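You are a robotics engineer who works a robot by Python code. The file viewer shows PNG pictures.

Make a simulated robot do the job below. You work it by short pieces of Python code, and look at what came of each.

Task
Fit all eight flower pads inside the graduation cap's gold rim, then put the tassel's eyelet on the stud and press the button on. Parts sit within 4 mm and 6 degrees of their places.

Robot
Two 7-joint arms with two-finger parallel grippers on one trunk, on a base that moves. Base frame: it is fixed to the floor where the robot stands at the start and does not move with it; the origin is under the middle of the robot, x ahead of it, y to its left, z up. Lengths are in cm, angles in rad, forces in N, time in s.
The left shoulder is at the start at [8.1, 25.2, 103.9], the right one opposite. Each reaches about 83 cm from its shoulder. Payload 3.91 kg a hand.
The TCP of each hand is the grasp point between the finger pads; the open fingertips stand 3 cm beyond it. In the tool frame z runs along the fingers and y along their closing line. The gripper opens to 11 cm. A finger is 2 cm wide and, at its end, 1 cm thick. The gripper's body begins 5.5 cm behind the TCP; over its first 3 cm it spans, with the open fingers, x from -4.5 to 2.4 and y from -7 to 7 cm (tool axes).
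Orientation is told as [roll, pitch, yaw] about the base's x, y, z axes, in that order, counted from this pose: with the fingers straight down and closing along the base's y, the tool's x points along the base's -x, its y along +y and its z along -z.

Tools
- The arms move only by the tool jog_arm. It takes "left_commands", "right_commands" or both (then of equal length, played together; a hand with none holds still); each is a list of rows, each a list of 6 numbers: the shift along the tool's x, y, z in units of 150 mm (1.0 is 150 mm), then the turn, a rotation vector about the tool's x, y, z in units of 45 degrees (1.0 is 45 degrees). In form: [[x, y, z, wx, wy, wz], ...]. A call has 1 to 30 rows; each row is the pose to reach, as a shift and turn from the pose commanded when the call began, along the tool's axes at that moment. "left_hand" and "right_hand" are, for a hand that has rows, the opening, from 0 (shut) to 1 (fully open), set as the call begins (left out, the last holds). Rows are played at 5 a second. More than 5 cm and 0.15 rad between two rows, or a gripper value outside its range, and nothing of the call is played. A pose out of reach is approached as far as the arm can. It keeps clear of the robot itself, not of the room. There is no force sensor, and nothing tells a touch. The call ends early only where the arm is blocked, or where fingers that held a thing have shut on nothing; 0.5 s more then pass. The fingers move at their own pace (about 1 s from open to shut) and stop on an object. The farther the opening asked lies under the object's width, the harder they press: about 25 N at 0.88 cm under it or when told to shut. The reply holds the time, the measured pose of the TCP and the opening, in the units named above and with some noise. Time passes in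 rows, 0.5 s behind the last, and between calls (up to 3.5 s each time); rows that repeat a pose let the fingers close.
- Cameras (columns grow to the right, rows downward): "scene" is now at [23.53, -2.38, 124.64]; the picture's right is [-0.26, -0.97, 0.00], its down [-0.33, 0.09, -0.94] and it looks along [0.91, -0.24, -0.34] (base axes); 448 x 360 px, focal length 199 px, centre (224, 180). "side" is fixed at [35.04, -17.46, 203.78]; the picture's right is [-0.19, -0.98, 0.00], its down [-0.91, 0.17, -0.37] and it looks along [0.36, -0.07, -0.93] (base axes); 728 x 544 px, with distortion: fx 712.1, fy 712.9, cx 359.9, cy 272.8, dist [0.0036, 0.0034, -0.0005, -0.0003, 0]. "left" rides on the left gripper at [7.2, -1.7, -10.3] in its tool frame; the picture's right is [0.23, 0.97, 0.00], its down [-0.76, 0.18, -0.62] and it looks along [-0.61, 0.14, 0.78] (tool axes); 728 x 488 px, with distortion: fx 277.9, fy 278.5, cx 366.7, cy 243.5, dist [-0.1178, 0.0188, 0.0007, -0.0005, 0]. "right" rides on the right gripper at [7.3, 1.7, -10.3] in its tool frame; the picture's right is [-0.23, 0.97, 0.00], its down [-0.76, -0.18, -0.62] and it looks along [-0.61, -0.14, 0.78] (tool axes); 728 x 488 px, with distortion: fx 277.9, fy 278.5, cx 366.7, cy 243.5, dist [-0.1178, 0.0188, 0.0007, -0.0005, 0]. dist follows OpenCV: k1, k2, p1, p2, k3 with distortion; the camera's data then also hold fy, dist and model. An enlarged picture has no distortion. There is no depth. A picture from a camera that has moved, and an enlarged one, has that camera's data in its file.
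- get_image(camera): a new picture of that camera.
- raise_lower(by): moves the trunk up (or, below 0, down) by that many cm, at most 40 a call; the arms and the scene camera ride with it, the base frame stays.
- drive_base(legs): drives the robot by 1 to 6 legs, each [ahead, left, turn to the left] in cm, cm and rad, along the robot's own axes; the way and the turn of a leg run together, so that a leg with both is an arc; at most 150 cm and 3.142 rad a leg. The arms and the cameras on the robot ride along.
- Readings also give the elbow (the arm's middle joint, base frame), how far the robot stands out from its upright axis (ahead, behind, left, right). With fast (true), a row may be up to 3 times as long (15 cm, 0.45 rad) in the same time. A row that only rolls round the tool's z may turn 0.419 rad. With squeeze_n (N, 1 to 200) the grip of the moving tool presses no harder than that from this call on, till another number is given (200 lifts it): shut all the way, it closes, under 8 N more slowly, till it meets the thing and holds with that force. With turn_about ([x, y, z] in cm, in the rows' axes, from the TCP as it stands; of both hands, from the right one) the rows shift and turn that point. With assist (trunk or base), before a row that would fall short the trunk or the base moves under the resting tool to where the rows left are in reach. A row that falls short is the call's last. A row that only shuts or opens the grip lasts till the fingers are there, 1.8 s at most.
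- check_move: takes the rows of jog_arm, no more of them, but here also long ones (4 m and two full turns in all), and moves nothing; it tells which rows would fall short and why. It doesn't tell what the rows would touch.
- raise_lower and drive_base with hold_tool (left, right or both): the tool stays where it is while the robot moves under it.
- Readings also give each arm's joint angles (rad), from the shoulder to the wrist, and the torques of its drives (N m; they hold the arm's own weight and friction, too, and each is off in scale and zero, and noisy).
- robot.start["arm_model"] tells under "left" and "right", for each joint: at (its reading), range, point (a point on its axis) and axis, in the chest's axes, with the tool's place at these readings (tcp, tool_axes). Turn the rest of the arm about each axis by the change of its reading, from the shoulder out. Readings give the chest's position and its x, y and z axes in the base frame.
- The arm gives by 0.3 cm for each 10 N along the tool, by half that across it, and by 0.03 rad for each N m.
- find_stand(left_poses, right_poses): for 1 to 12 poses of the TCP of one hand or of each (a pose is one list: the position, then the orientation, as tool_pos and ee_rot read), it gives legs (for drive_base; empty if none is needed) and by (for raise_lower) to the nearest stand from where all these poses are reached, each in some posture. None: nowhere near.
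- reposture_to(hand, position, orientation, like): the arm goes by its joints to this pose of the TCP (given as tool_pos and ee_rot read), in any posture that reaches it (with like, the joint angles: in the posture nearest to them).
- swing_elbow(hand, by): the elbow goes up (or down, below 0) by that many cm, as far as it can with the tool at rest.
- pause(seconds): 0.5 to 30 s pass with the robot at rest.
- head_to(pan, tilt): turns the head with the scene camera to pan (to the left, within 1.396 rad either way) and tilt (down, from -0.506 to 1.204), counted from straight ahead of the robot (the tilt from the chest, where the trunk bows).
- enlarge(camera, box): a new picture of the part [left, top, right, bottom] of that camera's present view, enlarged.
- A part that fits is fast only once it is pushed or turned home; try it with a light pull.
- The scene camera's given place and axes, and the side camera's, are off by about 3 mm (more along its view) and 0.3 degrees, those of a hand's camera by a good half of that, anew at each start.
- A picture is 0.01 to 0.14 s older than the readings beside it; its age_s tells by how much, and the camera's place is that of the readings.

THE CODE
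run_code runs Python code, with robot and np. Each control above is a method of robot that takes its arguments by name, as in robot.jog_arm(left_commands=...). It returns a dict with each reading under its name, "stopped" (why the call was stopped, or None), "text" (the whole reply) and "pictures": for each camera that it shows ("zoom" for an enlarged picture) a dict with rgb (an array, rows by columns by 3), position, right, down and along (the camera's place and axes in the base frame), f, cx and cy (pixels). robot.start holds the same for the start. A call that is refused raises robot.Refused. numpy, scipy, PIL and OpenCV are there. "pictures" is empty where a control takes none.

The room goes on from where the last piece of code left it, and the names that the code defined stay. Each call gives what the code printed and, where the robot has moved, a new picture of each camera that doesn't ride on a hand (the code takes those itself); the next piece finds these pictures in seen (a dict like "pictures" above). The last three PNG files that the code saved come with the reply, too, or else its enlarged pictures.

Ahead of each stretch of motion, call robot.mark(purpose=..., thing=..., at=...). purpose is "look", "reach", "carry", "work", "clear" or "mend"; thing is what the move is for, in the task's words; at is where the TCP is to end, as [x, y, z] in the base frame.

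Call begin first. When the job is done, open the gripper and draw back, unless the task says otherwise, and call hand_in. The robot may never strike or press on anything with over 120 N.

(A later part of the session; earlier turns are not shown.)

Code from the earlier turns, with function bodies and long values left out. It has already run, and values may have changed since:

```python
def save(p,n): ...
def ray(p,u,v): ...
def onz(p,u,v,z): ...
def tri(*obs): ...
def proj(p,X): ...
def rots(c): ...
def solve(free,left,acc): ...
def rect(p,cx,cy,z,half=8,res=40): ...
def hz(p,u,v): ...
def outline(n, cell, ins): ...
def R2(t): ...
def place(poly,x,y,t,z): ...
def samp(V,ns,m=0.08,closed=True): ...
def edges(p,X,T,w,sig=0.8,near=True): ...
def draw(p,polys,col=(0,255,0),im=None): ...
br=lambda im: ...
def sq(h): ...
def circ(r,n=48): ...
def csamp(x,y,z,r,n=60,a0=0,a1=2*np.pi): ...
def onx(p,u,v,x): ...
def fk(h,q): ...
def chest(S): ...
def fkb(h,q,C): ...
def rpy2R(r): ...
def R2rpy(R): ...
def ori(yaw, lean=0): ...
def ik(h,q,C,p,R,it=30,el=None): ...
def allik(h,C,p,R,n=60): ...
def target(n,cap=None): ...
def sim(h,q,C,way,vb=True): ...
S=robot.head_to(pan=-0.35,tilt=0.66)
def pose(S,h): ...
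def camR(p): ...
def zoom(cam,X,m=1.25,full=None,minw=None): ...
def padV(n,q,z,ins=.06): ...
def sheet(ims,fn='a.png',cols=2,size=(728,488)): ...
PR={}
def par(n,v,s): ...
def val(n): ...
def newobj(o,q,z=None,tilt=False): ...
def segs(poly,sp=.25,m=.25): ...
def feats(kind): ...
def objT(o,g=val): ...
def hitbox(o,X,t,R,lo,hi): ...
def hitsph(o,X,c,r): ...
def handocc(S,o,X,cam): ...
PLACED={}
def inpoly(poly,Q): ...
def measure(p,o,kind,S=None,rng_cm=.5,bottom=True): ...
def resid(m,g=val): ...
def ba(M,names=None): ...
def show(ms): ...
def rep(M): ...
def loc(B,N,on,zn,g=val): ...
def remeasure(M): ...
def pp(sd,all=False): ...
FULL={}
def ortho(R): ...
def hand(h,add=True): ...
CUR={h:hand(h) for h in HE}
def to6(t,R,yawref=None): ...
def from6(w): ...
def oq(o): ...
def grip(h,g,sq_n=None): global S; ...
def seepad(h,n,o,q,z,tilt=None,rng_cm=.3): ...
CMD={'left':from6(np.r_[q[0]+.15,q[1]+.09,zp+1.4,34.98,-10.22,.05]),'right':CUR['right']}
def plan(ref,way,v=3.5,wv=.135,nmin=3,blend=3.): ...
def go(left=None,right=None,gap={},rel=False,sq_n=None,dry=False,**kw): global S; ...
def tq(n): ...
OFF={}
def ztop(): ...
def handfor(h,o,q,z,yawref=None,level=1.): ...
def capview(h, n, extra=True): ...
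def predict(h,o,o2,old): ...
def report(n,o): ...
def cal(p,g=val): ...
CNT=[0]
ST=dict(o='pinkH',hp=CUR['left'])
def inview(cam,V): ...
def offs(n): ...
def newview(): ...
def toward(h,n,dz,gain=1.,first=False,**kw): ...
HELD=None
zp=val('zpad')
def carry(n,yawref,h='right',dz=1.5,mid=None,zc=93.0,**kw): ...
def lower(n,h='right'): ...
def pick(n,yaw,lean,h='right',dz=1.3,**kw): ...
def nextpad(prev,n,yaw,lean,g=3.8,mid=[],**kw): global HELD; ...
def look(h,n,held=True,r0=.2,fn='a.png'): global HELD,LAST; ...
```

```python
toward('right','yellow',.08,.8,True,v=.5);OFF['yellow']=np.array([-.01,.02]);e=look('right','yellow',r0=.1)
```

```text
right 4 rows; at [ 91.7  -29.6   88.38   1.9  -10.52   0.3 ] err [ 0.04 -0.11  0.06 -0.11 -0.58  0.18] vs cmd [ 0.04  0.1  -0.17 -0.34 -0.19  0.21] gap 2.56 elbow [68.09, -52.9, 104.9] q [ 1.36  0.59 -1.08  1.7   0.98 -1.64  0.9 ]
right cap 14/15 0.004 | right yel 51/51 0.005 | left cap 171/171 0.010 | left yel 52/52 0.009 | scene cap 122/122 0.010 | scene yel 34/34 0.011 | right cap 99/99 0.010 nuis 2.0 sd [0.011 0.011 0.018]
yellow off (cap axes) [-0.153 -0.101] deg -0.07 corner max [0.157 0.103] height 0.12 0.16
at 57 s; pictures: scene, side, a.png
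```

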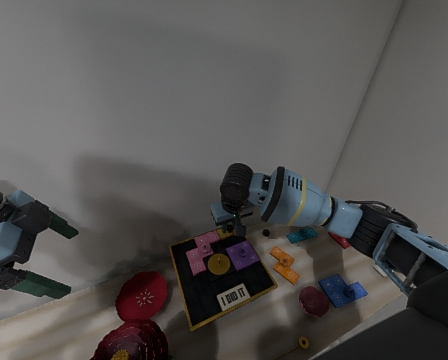

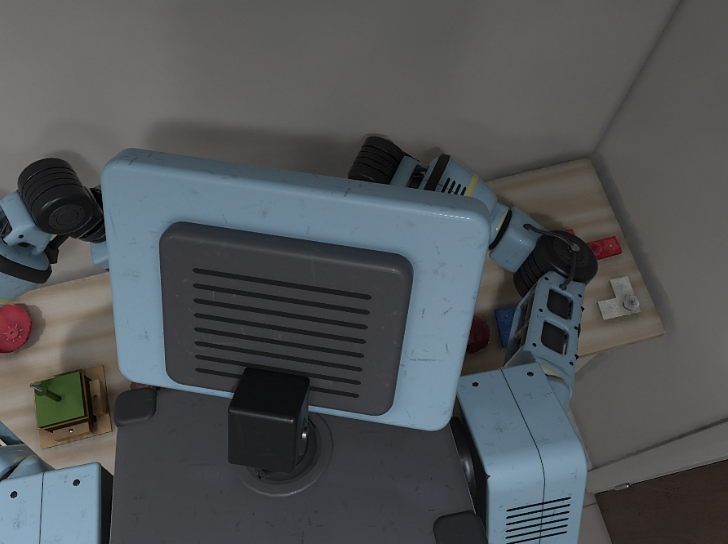

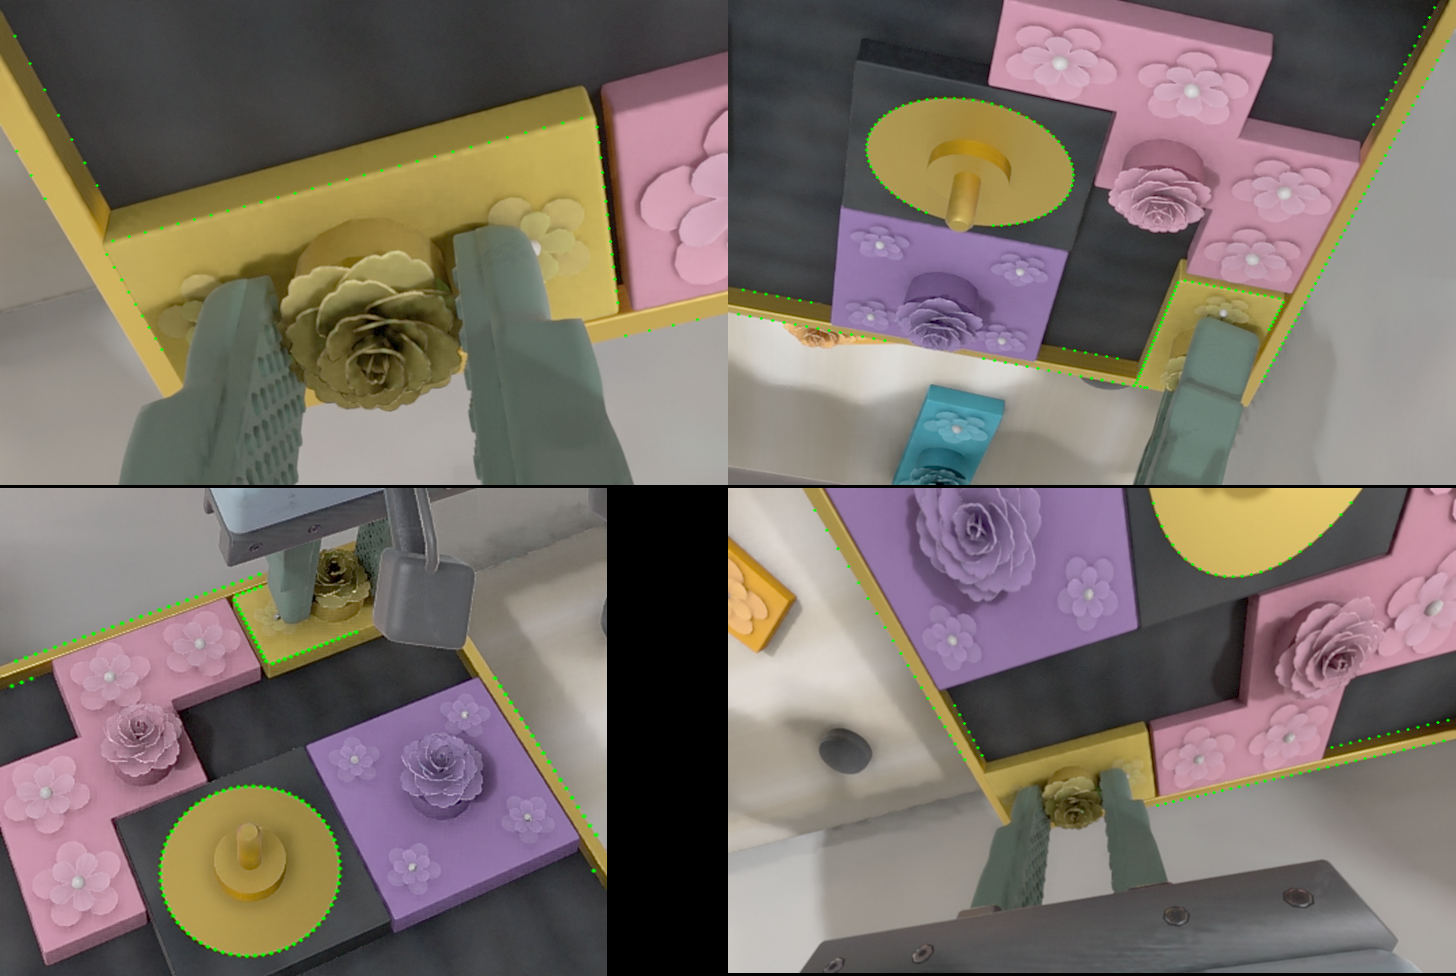

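```python
OFF['yellow']=np.array([.0,.0]);toward('right','yellow',.04,.95,v=.5);e=look('right','yellow',r0=.1)
```

```text
right 3 rows; at [ 91.8  -29.53  88.55   1.93 -10.41   0.22] err [-0.04 -0.01  0.27 -0.01  0.3  -0.17] vs cmd [ 0.01  0.09  0.1  -0.34  0.11  0.03] gap 2.56 elbow [67.86, -53.04, 105.03] q [ 1.37  0.58 -1.08  1.69  0.98 -1.64  0.9 ]
right cap 22/22 0.004 | right yel 50/50 0.007 | left cap 172/172 0.012 | left yel 53/53 0.010 | scene cap 122/122 0.010 | scene yel 34/34 0.031 | right cap 107/107 0.010 nuis 1.7 sd [0.011 0.011 0.017]
yellow off (cap axes) [-0.078 -0.019] deg -0.3 corner max [0.096 0.029] height 0.12 0.23
at 58 s; pictures: scene, side, a.png
```

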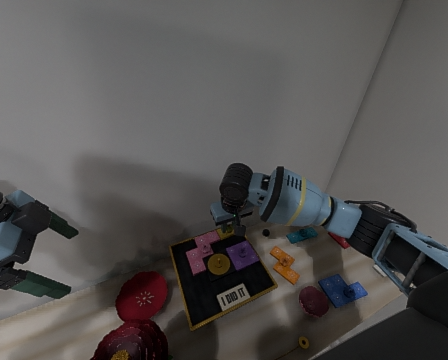

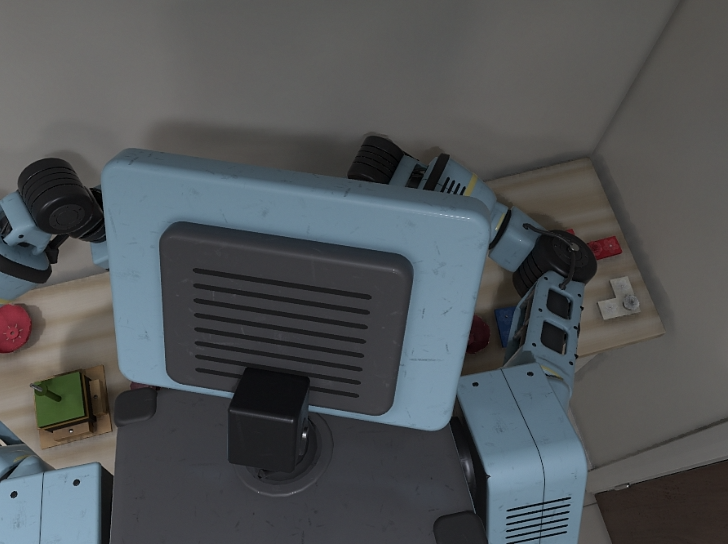

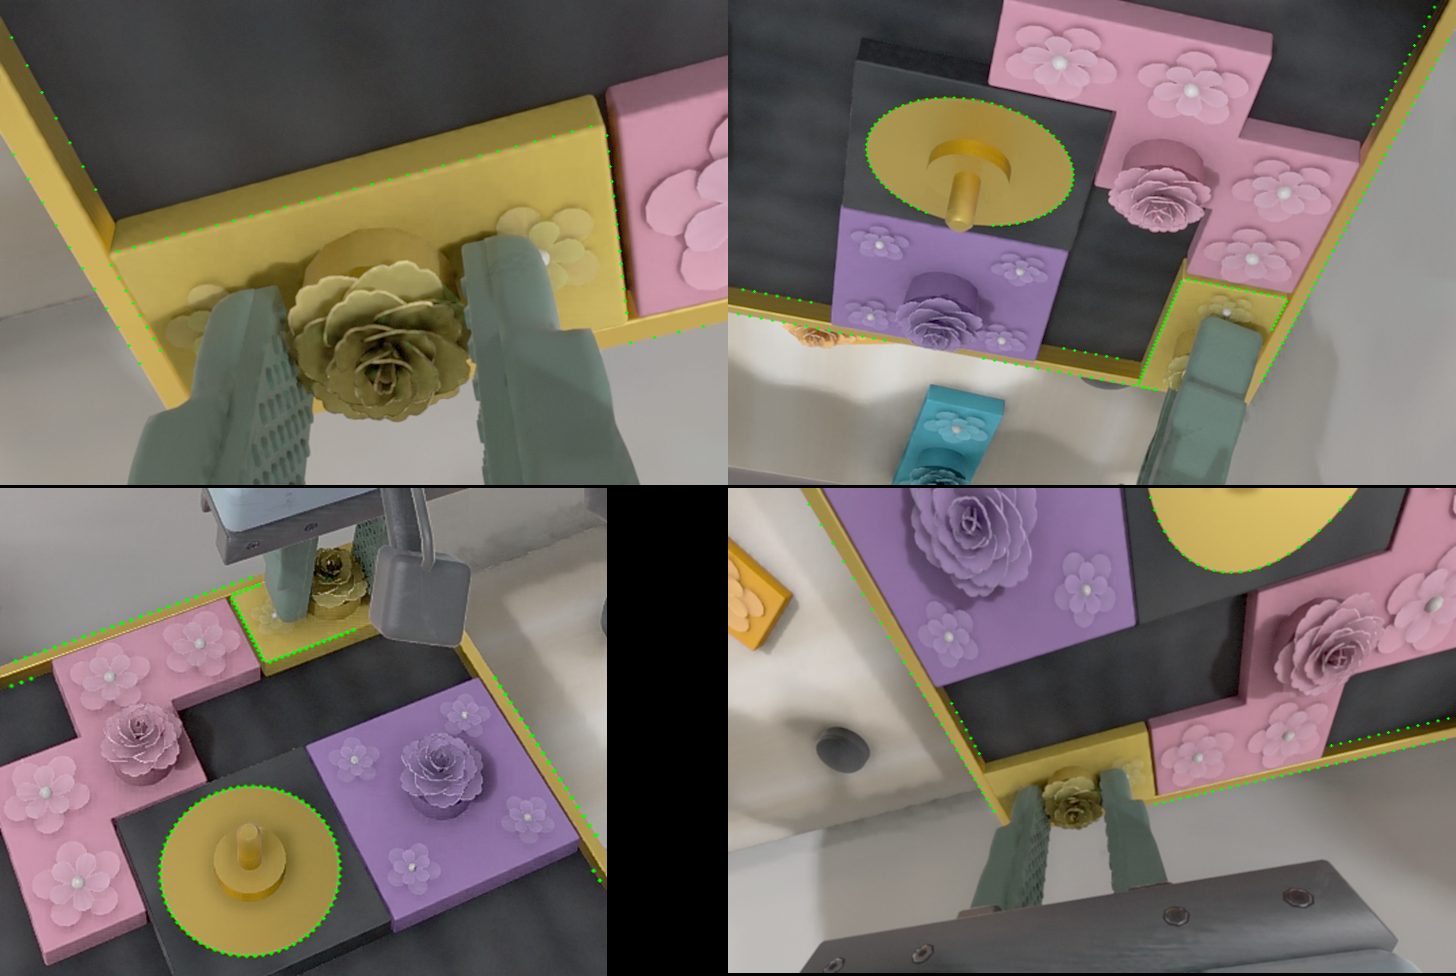

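```python
OFF['yellow']=np.array([.04,.0]);toward('right','yellow',.02,1.,v=.5);e=look('right','yellow',r0=.1)
if offs('yellow')[0]<.09: nextpad('yellow','teal',-1,-8,g=3.6)
```

```text
right 3 rows; at [ 91.86 -29.61  88.29   2.08 -10.69   0.69] err [-0.04 -0.1  -0.11  0.04  0.03 -0.02] vs cmd [-0.04 -0.01 -0.01 -0.3   0.14  0.01] gap 2.56 elbow [67.93, -53.0, 104.82] q [ 1.36  0.59 -1.08  1.69  0.98 -1.63  0.89]
right cap 23/23 0.004 | right yel 52/52 0.006 | left cap 172/172 0.011 | left yel 51/51 0.010 | scene cap 122/122 0.010 | scene yel 34/34 0.026 | right cap 107/107 0.010 nuis 2.0 sd [0.011 0.011 0.017]
yellow off (cap axes) [-0.028 -0.003] deg 0.24 corner max [0.043 0.01 ] height 0.02 0.07
gap 3.53 None moved [-0.08 -0.06  0.08  0.04 -0.03 -0.13]
right 13 rows; at [ 85.6  -55.06  84.62  -1.08  -8.18  -0.02] err [-0.2  -0.1  -0.17 -0.08 -0.18 -0.02] vs cmd [-0.2  -0.1  -0.17 -0.08 -0.18 -0.02] gap 3.53 elbow [54.05, -66.56, 109.48] q [ 1.12  1.17 -0.95  1.73  1.19 -1.35  0.51]
[51.3, 28.0, 55.6, 62.3]
left cap 172/172 0.009 | left yel 59/59 0.013 | scene cap 152/152 0.013 | scene yel 66/70 0.013 nuis 1.8 sd [0.015 0.018 0.025]
yellow off (cap axes) [ 0.047 -0.059] deg 0.26 corner max [0.063 0.067] height -0.13 -0.07
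right teal2 124 / 124 d [ 0.  0. -0.] rms 0.007
teal2.x 85.8375±0.0160, teal2.y -54.9427±0.0201, teal2.z 80.7936±0.0291, teal2.a -0.0199±0.0056, teal2.u -0.0023±0.0114, teal2.v -0.0097±0.0077
in tool [0.139 0.124 4.732]
[ 85.79988554 -54.95367072  -0.0176698 ]
at 62 s; pictures: scene, side, a.png, b.png
```

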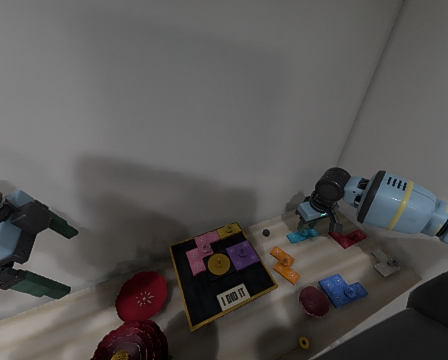

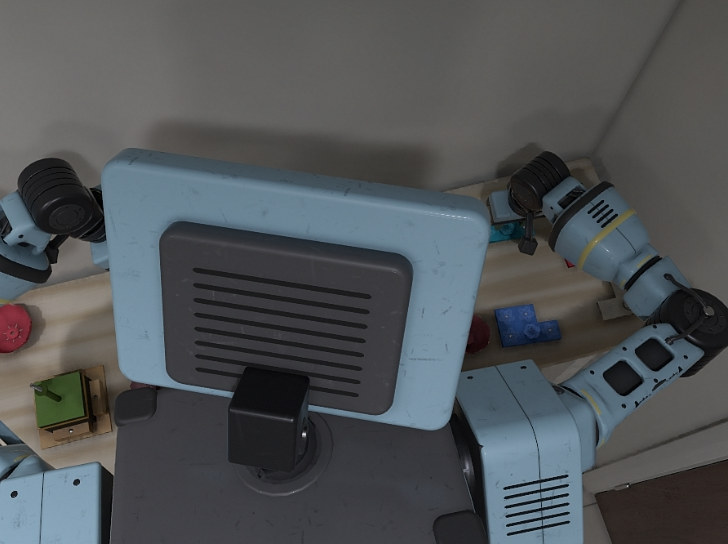

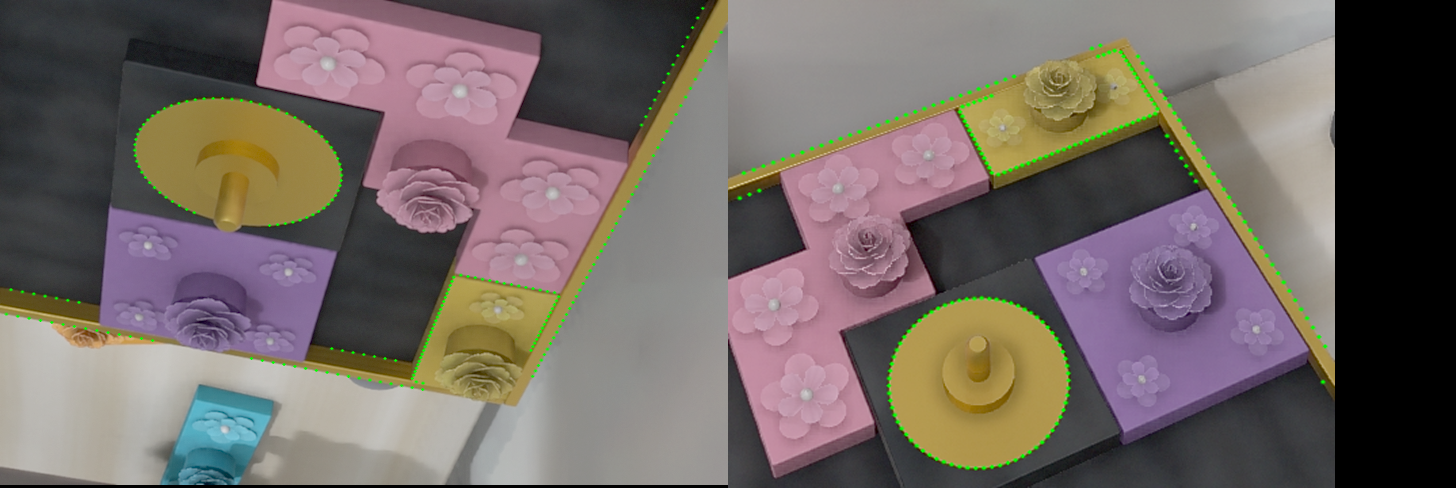

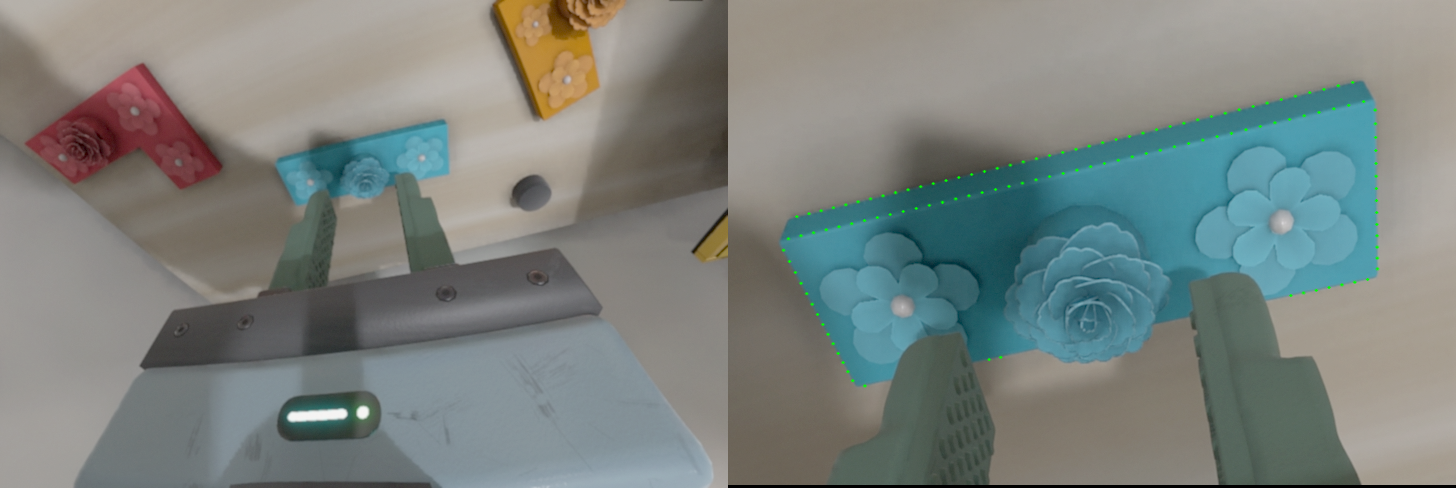

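```python
pick('teal',-1,-8,gap={'right':4.2},dz=1.35)
OFF['teal']=np.array([0,.03])
carry('teal',4,mid=[[85.8,-54.7,90.5,-1,-8],[86.8,-43,93.3,2,-8]],zc=93.3)
toward('right','teal',.85,1.,v=1);e=look('right','teal',r0=.1)
```

```text
right 4 rows; at [ 85.89 -54.81  82.15  -1.12  -8.08  -0.14] err [ 0.05  0.13 -0.09 -0.12 -0.08 -0.14] vs cmd [ 0.05  0.13 -0.09 -0.12 -0.08 -0.14] gap 4.14 elbow [54.52, -66.3, 108.11] q [ 1.09  1.14 -0.96  1.7   1.16 -1.31  0.51]
right teal3 111 / 111 d [ 0.  0. -0.] rms 0.007
teal3.x 85.9854±0.0179, teal3.y -54.8988±0.0252, teal3.z 80.7815±0.0291, teal3.a -0.0226±0.0076, teal3.u -0.0065±0.0140, teal3.v -0.0111±0.0086
in tool [-0.072 -0.076  2.276]
gap 2.58 None moved [ 0.    0.01  0.01  0.   -0.03  0.04]
right tealG 120 / 120 d [ 0.  0. -0.] rms 0.005
tealG.x 86.0182±0.0170, tealG.y -54.7527±0.0218, tealG.z 80.8390±0.0253, tealG.a -0.0206±0.0061, tealG.u -0.0063±0.0109, tealG.v -0.0075±0.0080
in tool [-0.112  0.063  2.238]
right 13 rows; at [ 87.75 -27.9   90.1    3.67  -8.02   0.1 ] err [-0.1   0.14  0.11 -0.26  0.08  0.2 ] vs cmd [-0.1   0.14  0.11 -0.26  0.08  0.2 ] gap 2.58 elbow [67.99, -53.21, 105.06] q [ 1.37  0.59 -1.09  1.82  1.03 -1.73  0.98]
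right cap 34/34 0.006 | right tea 115/115 0.005 | left cap 147/147 0.009 | left tea 74/74 0.012 | scene cap 108/108 0.007 | scene tea 69/70 0.010 | right cap 175/176 0.013 nuis 1.1 sd [0.009 0.01  0.016]
teal off (cap axes) [-0.18   0.199] deg -0.19 corner max [0.198 0.205] height 1.68 1.7
right 3 rows; at [ 88.08 -28.16  89.19   4.25  -7.88  -0.22] err [ 0.13 -0.08 -0.08  0.43  0.26 -0.27] vs cmd [ 0.03  0.06  0.03  0.17  0.33 -0.07] gap 2.58 elbow [67.77, -53.29, 104.62] q [ 1.36  0.59 -1.1   1.81  1.02 -1.71  0.96]
right cap 37/37 0.006 | right tea 121/121 0.006 | left cap 147/147 0.008 | left tea 68/68 0.013 | scene cap 106/106 0.007 | scene tea 73/73 0.006 | right cap 158/158 0.013 nuis 2.6 sd [0.009 0.01  0.015]
teal off (cap axes) [-0.017 -0.07 ] deg 0.32 corner max [0.047 0.079] height 0.8 0.88
at 69 s; pictures: scene, side, b.png, a.png
```

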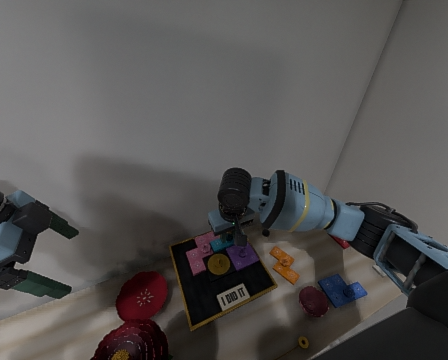

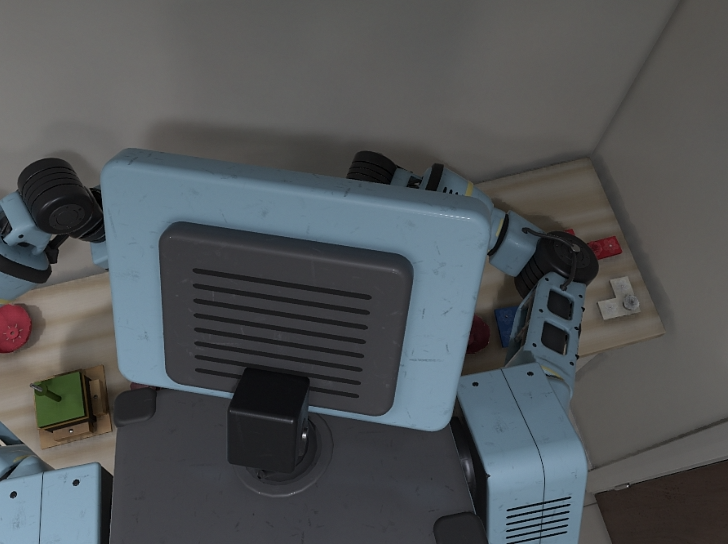

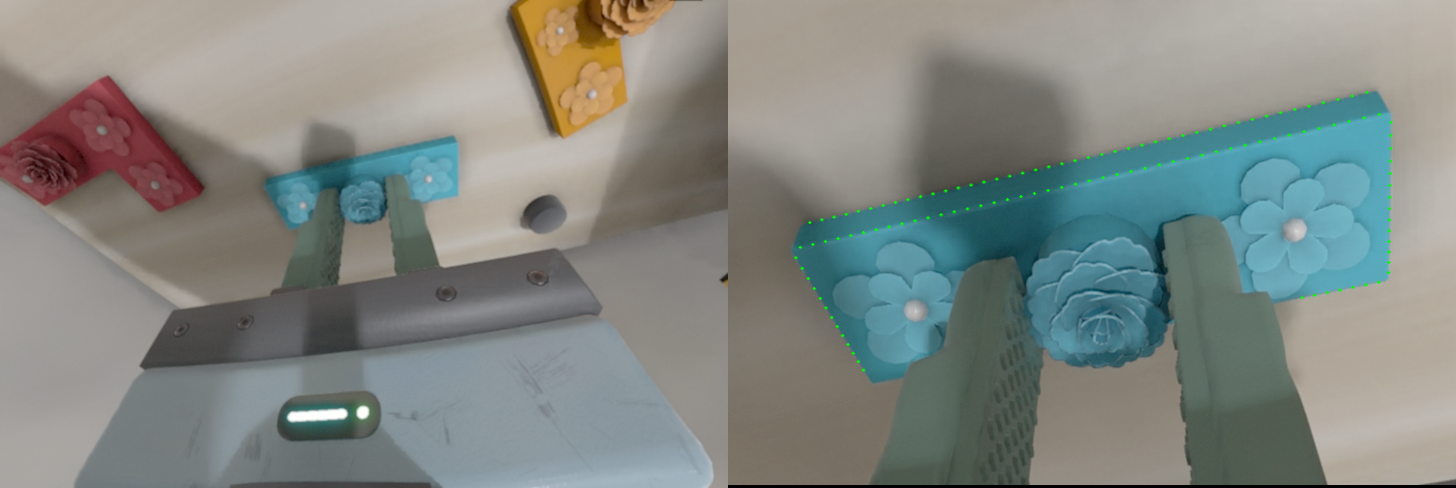

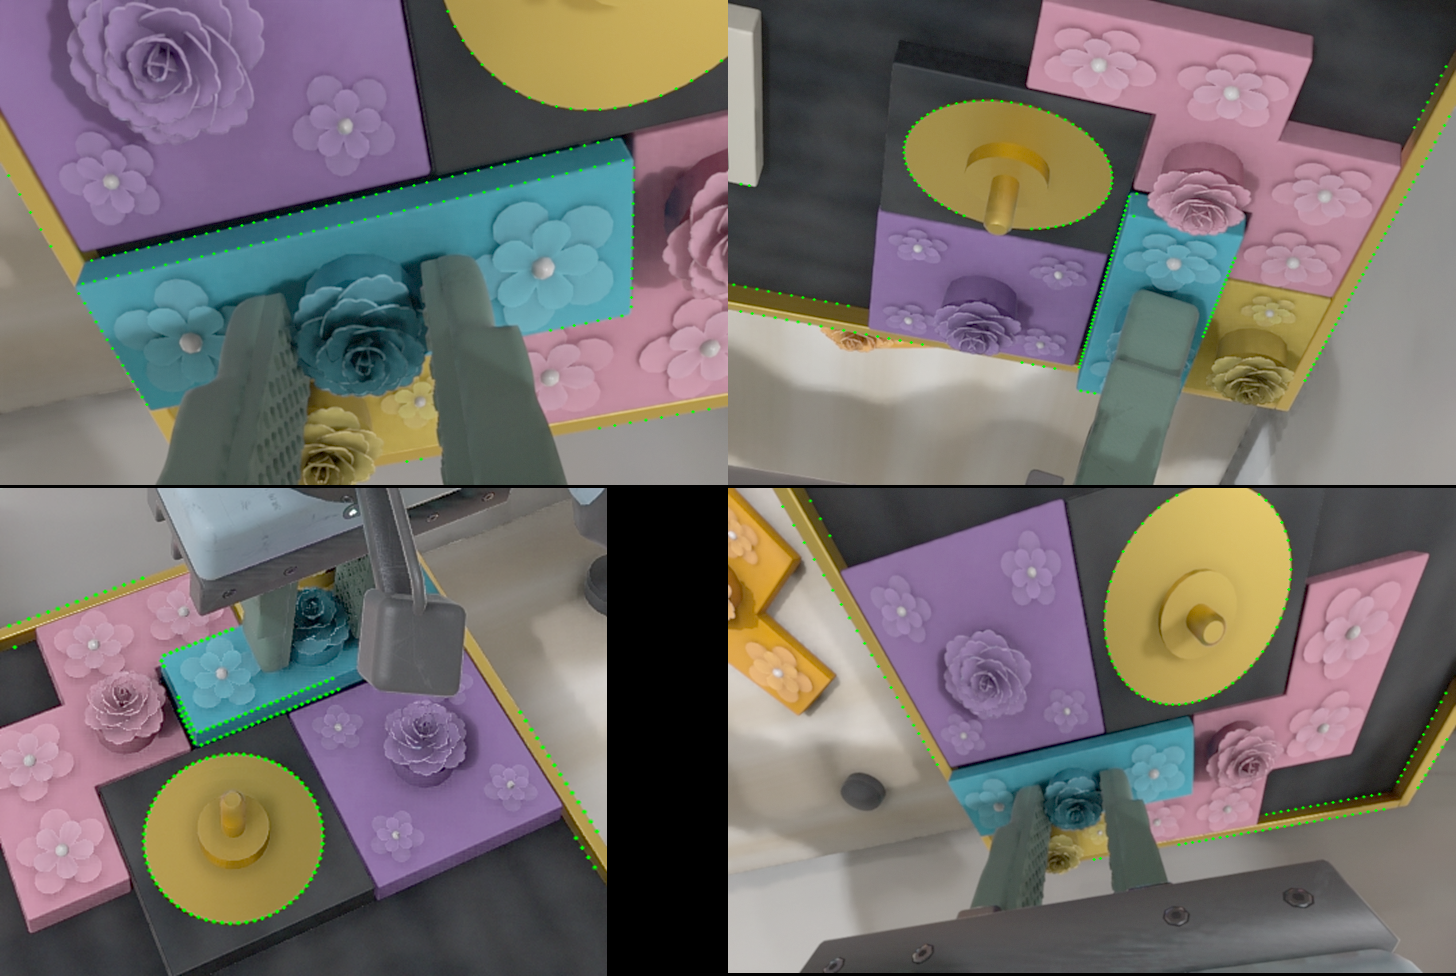

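```python
def toward(h,n,dz,gain=1.,first=False,**kw):
    w0=to6(*CUR[h]);w=handfor(h,ST['o'],tq(n),ztop()+dz,w0[3],0 if first else .7);k=np.array([gain,gain,1,gain*.7,1,1]);w=w0+(w-w0)*k;way=[w]
    if first:w1=w.copy();w1[2]=w0[2]-.05;way=[w1,w]
    go(**{h:way},rel=True,blend=.05,**kw)
toward('right','teal',.08,1.,True,v=.4);e=look('right','teal',r0=.15)
```

```text
right 4 rows; at [ 87.99 -28.16  88.65   3.65  -7.86  -0.22] err [-0.1  -0.07  0.22 -0.38  0.02  0.  ] vs cmd [-0.07 -0.01  0.25 -0.21  0.36 -0.07] gap 2.58 elbow [67.65, -53.12, 104.67] q [ 1.35  0.59 -1.1   1.8   1.01 -1.7   0.96]
right cap 40/40 0.006 | right tea 78/78 0.047 | left cap 150/153 0.015 | left tea 17/17 0.007 | scene cap 99/99 0.009 | scene tea 39/41 0.009 | right cap 155/155 0.015 nuis 2.6 sd [0.01  0.009 0.015]
teal off (cap axes) [0.027 0.095] deg -0.34 corner max [0.058 0.106] height 0.06 0.23
at 70 s; pictures: scene, side, a.png
```

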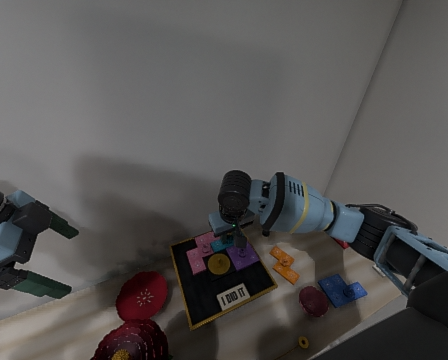

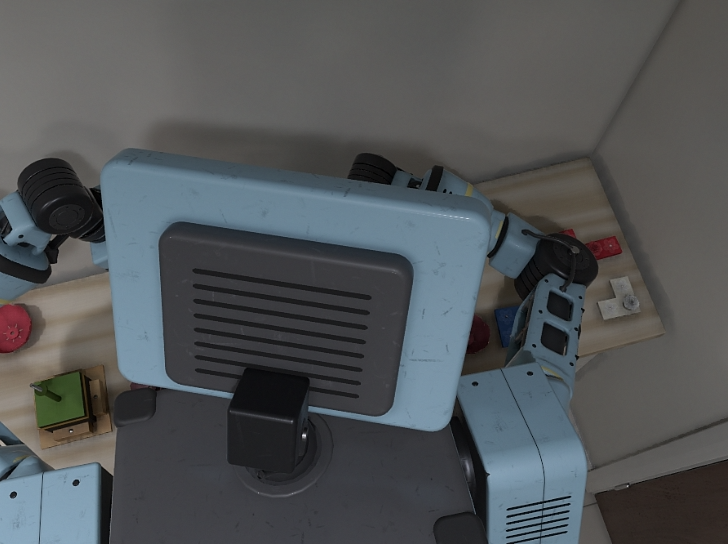

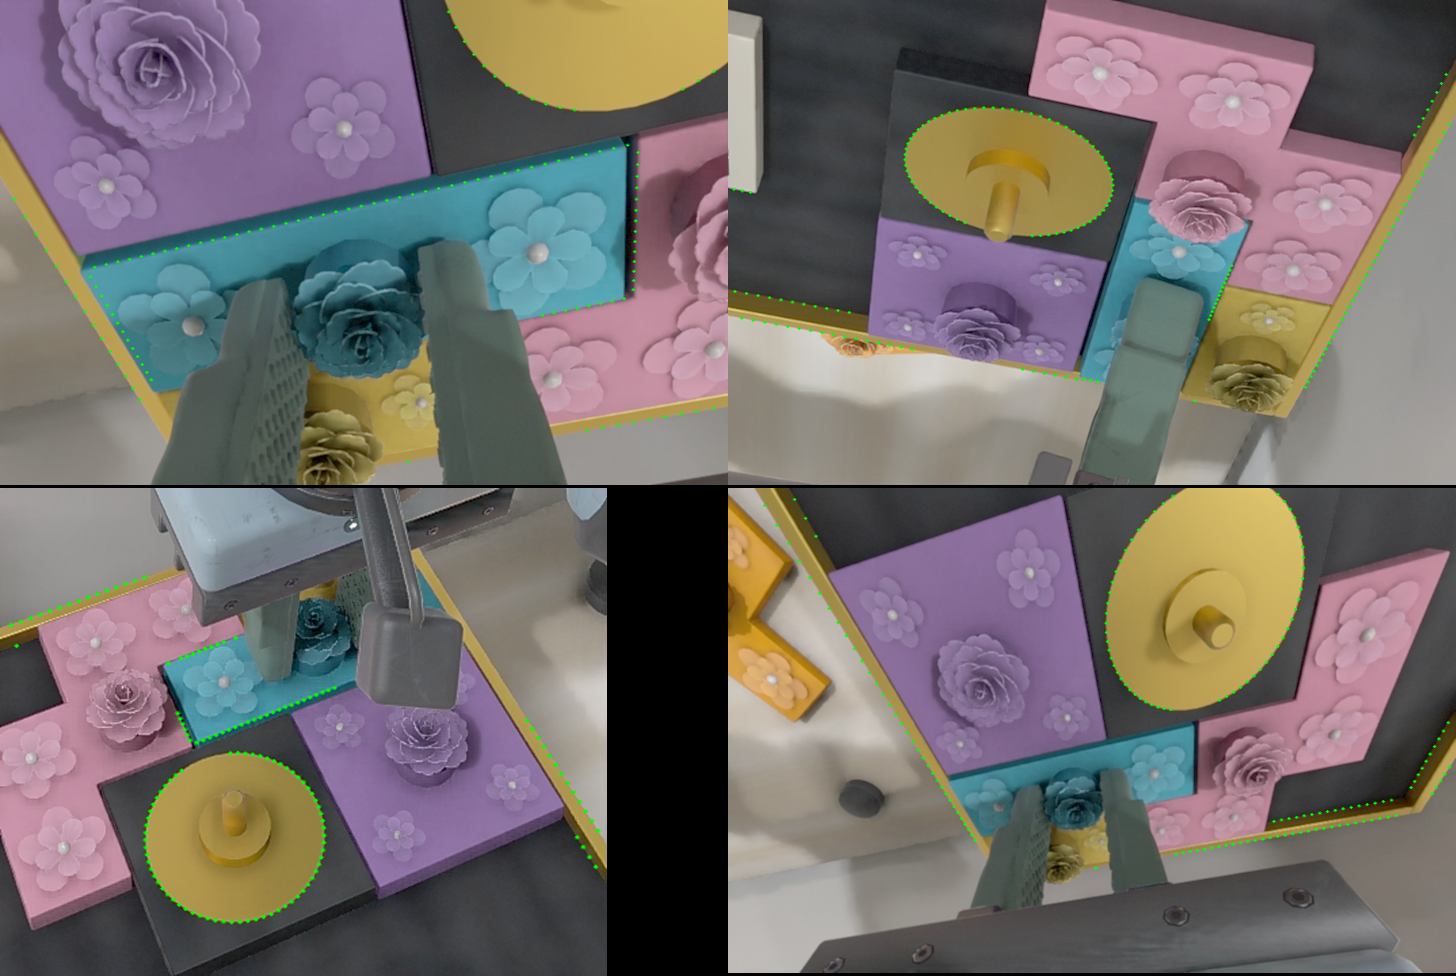

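```python
w=to6(*CUR['right'])+[0,.04,-.2,0,0,0];go(right=[w],rel=True)
predict('right',ST['o'],'tealS',ST['hp']);ST.update(o='tealS',hp=CUR['right']);PR['tealS.y'][0]-=.1
q=oq('blue');w0=to6(*CMD['right'])
go(right=[[w0[0],w0[1],94.5,*w0[3:]],[q[0],q[1],91,-85,0],[q[0],q[1],zp+1.3,-85,0]],blend=4,dry=True)
C=chest(S);t=tq('blue')
sim('right',S['right_joint angles'],C,[('now',tuple(CUR['right'][0]),4,-8),('',(q[0],q[1],93),-85,0),('blue',(q[0],q[1],84.4),-85,0),('up',(q[0],q[1],93),-75,0),('mid',(72,-44,96),20,0),('hover',(t[0],t[1],96),101,0),('put',(t[0],t[1],90.7),101,0)])
```

```text
right 3 rows; at [ 88.06 -28.11  88.44   3.64  -8.04  -0.01] err [ 0.08  0.02 -0.01 -0.01 -0.18  0.21] vs cmd [ 0.    0.01  0.25 -0.22  0.17  0.14] gap 2.58 elbow [67.56, -53.06, 104.35] q [ 1.34  0.59 -1.1   1.8   1.01 -1.7   0.96]
17 every row is in reach
now        [ 1.34  0.59 -1.1   1.8   1.01 -1.7   0.96] el [ 68. -53. 104.] wr [ 85. -28. 109.] j6ax [ 0.8 -0.5  0.1] 104 -53 
blue       [ 0.65  1.62 -0.92  2.26  1.18 -1.07  2.24] el [ 44. -70. 119.] wr [ 65. -54. 103.] j6ax [ 0.7 -0.7 -0. ] 119 -70 
up         [ 0.75  1.8  -0.81  2.37  1.43 -1.14  2.01] el [ 42. -70. 125.] wr [ 65. -54. 112.] j6ax [ 0.6 -0.8 -0. ] 119 -70 
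mid        [ 0.98  1.2  -0.67  2.34  1.35 -1.77  0.62] el [ 52. -67. 110.] wr [ 72. -44. 115.] j6ax [ 0.8 -0.6 -0. ] 110 -70 
hover      [ 1.31  0.67 -0.99  2.14  1.24 -1.95 -0.49] el [ 66. -56. 105.] wr [ 77. -29. 115.] j6ax [ 1.  -0.3 -0. ] 105 -67 
put        [ 1.22  0.69 -1.06  2.11  1.12 -1.84 -0.54] el [ 64. -56. 103.] wr [ 77. -29. 110.] j6ax [ 0.9 -0.3  0. ] 103 -56
at 70 s; pictures: scene, side
```

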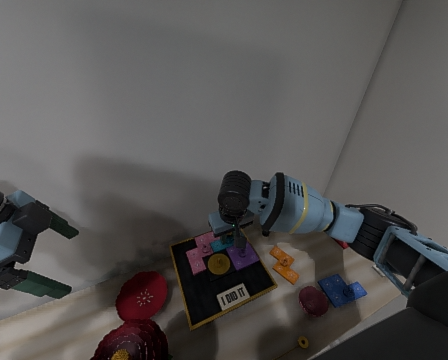

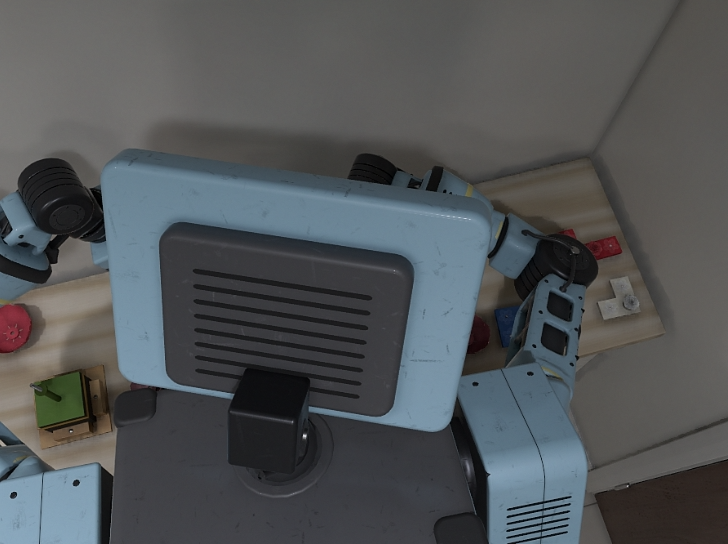

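```python
go(right=[[w0[0],w0[1],94.5,*w0[3:]],[74,-48,94,45,-3],[q[0],q[1],91,105,0],[q[0],q[1],zp+1.3,105,0]],blend=4,dry=True)
nextpad('teal','blue',105,0,g=3.7,mid=[[74,-48,94,45,-3]])
```

```text
20 every row is in reach
gap 3.67 None moved [ 0.08 -0.01 -0.26 -0.01  0.07 -0.07]
right 20 rows; at [ 65.15 -54.11  84.59 104.92  -0.07  -0.05] err [-0.26 -0.01 -0.19 -0.08 -0.07 -0.05] vs cmd [-0.26 -0.01 -0.19 -0.08 -0.07 -0.05] gap 3.67 elbow [43.35, -70.24, 120.34] q [ 0.92  1.66 -1.12  2.3   1.24 -1.11 -1.09]
[51.3, 28.0, 55.6, 65.5]
left cap 159/159 0.012 | left tea 24/24 0.003 | scene cap 142/142 0.015 | scene tea 90/93 0.008 nuis 1.7 sd [0.013 0.015 0.024]
teal off (cap axes) [ 0.095 -0.065] deg 0.11 corner max [0.105 0.068] height -0.0 0.01
right blue2 125 / 125 d [ 0. -0.  0.] rms 0.007
blue2.x 65.1344±0.0067, blue2.y -54.1084±0.0088, blue2.z 80.8613±0.0347, blue2.a -0.0395±0.0015, blue2.u -0.0074±0.0056, blue2.v 0.0035±0.0084
in tool [-0.008  0.011  4.633]
[ 65.40957613 -54.09403629  -0.04027226]
at 76 s; pictures: scene, side, a.png, b.png
```

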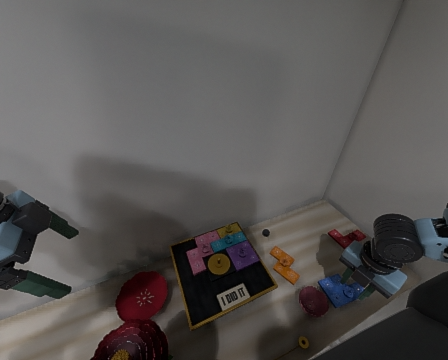

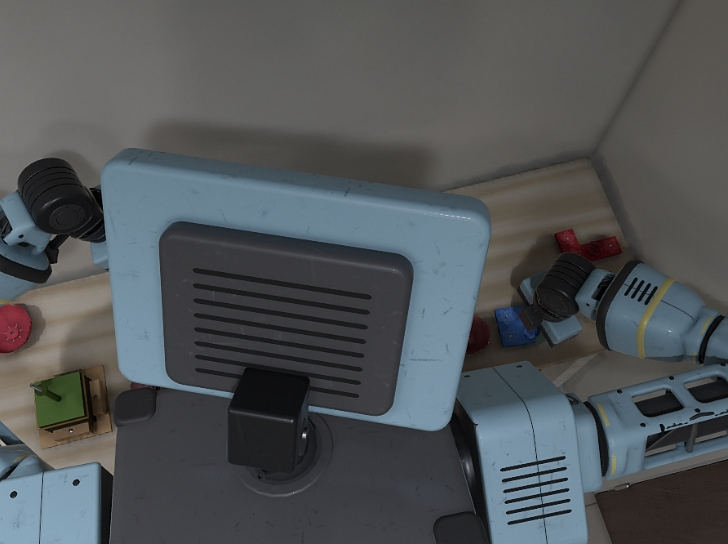

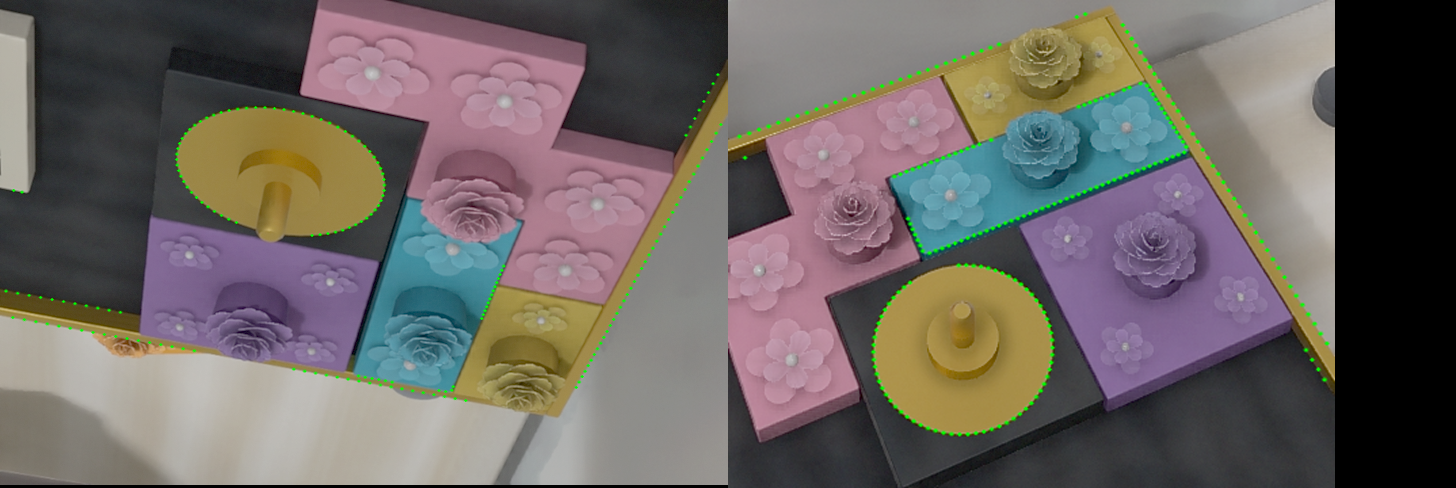

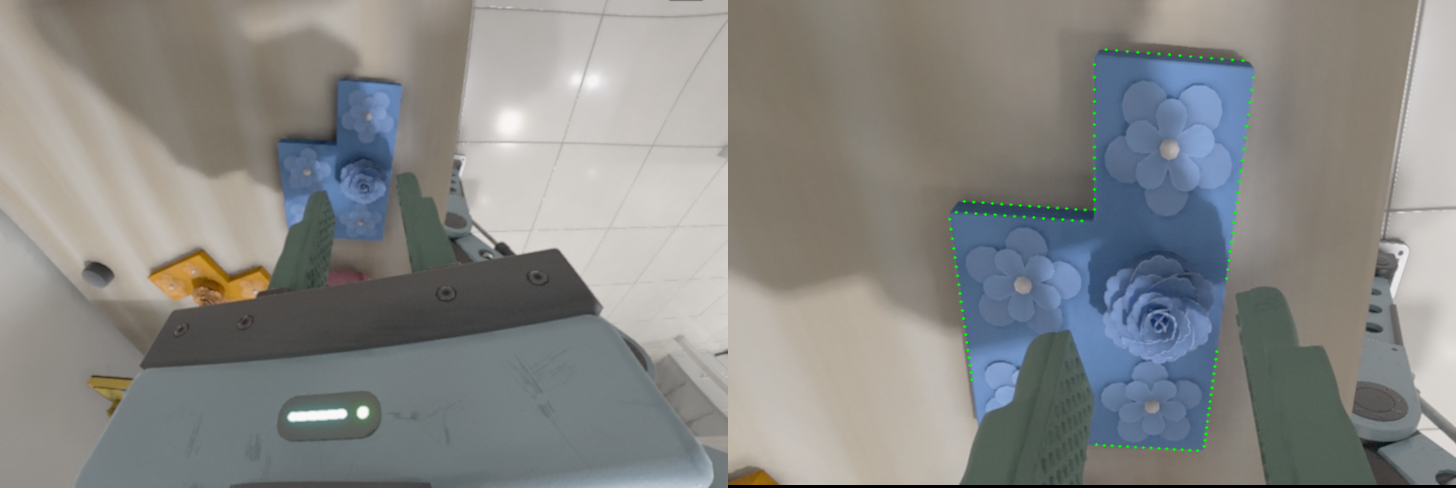

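```python
def recap(refs):
    c0=oq('cap');v,nm=newview();ms=[]
    for a_ in(1,-1):
        for b_ in(1,-1):
            p=zoom('scene',place(sq(6.5)+[5*a_,5*b_],*c0,ztop()),1,FULL['scene']);p['vw']=v;ms.append(measure(p,'cap','cap',S,rng_cm=.15))
    for n in refs:
        p=zoom('scene',padV(n,oq(n),zp),1.2,FULL['scene']);p['vw']=v;ms.append(measure(p,n,n,S,rng_cm=.1))
    ms=[m for m in ms if m];ba(ms,(nm if refs else [])+['cap.x','cap.y','cap.a']);d=oq('cap')-c0
    print('cap moved',d[:2].round(3),np.degrees(d[2]).round(2),[round(float(np.sqrt(np.mean(resid(m)**2))),3) for m in ms])
recap(['orange'])
pick('blue',105,0,gap={'right':4.2},dz=1.4)
OFF['blue']=np.array([-.01,.02])
carry('blue',-69,mid=[[65.3,-54,89,95,0],[70,-45,94.5,-10,0]],zc=93.3,wv=.146)
```

```text
cap moved [ 0.034 -0.061] -0.42 [0.008, 0.009, 0.017, 0.013, 0.008]
right 4 rows; at [ 64.94 -54.13  82.32 104.91  -0.14   0.07] err [-0.2  -0.02  0.04 -0.09 -0.14  0.07] vs cmd [-0.2  -0.02  0.04 -0.09 -0.14  0.07] gap 4.16 elbow [43.98, -70.15, 119.57] q [ 0.88  1.63 -1.16  2.27  1.18 -1.07 -1.08]
right blue3 113 / 113 d [-0.  0.  0.] rms 0.009
blue3.x 65.1938±0.0066, blue3.y -54.0651±0.0088, blue3.z 80.9322±0.0339, blue3.a -0.0400±0.0016, blue3.u -0.0045±0.0051, blue3.v 0.0030±0.0081
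in tool [ 0.001 -0.27   2.292]
gap 2.5 None moved [-0.   -0.01  0.02 -0.01  0.   -0.06]
right blueG 96 / 98 d [-0. -0.  0.] rms 0.007
blueG.x 64.8718±0.0076, blueG.y -54.1294±0.0092, blueG.z 80.9792±0.0364, blueG.a -0.0499±0.0017, blueG.u -0.0045±0.0063, blueG.v 0.0105±0.0079
in tool [-0.021  0.042  2.262]
right 24 rows; at [ 77.16 -28.8   90.18 -68.66  -0.23   0.22] err [ 0.04 -0.01  0.09 -0.04 -0.08  0.25] vs cmd [ 0.04 -0.01  0.09 -0.04 -0.08  0.25] gap 2.5 elbow [65.82, -56.86, 106.65] q [ 1.39  0.74 -1.2   2.13  1.22 -1.76  2.48]
right cap 45/58 0.006 | right blu 105/105 0.011 | left cap 110/128 0.006 | left blu 123/123 0.016 | scene cap 40/40 0.016 | scene blu 126/126 0.012 | right cap 114/132 0.013 nuis 1.8 sd [0.006 0.008 0.015]
blue off (cap axes) [-0.115  0.078] deg 0.03 corner max [0.119 0.079] height 1.58 1.64
at 83 s; pictures: scene, side, b.png, a.png
```

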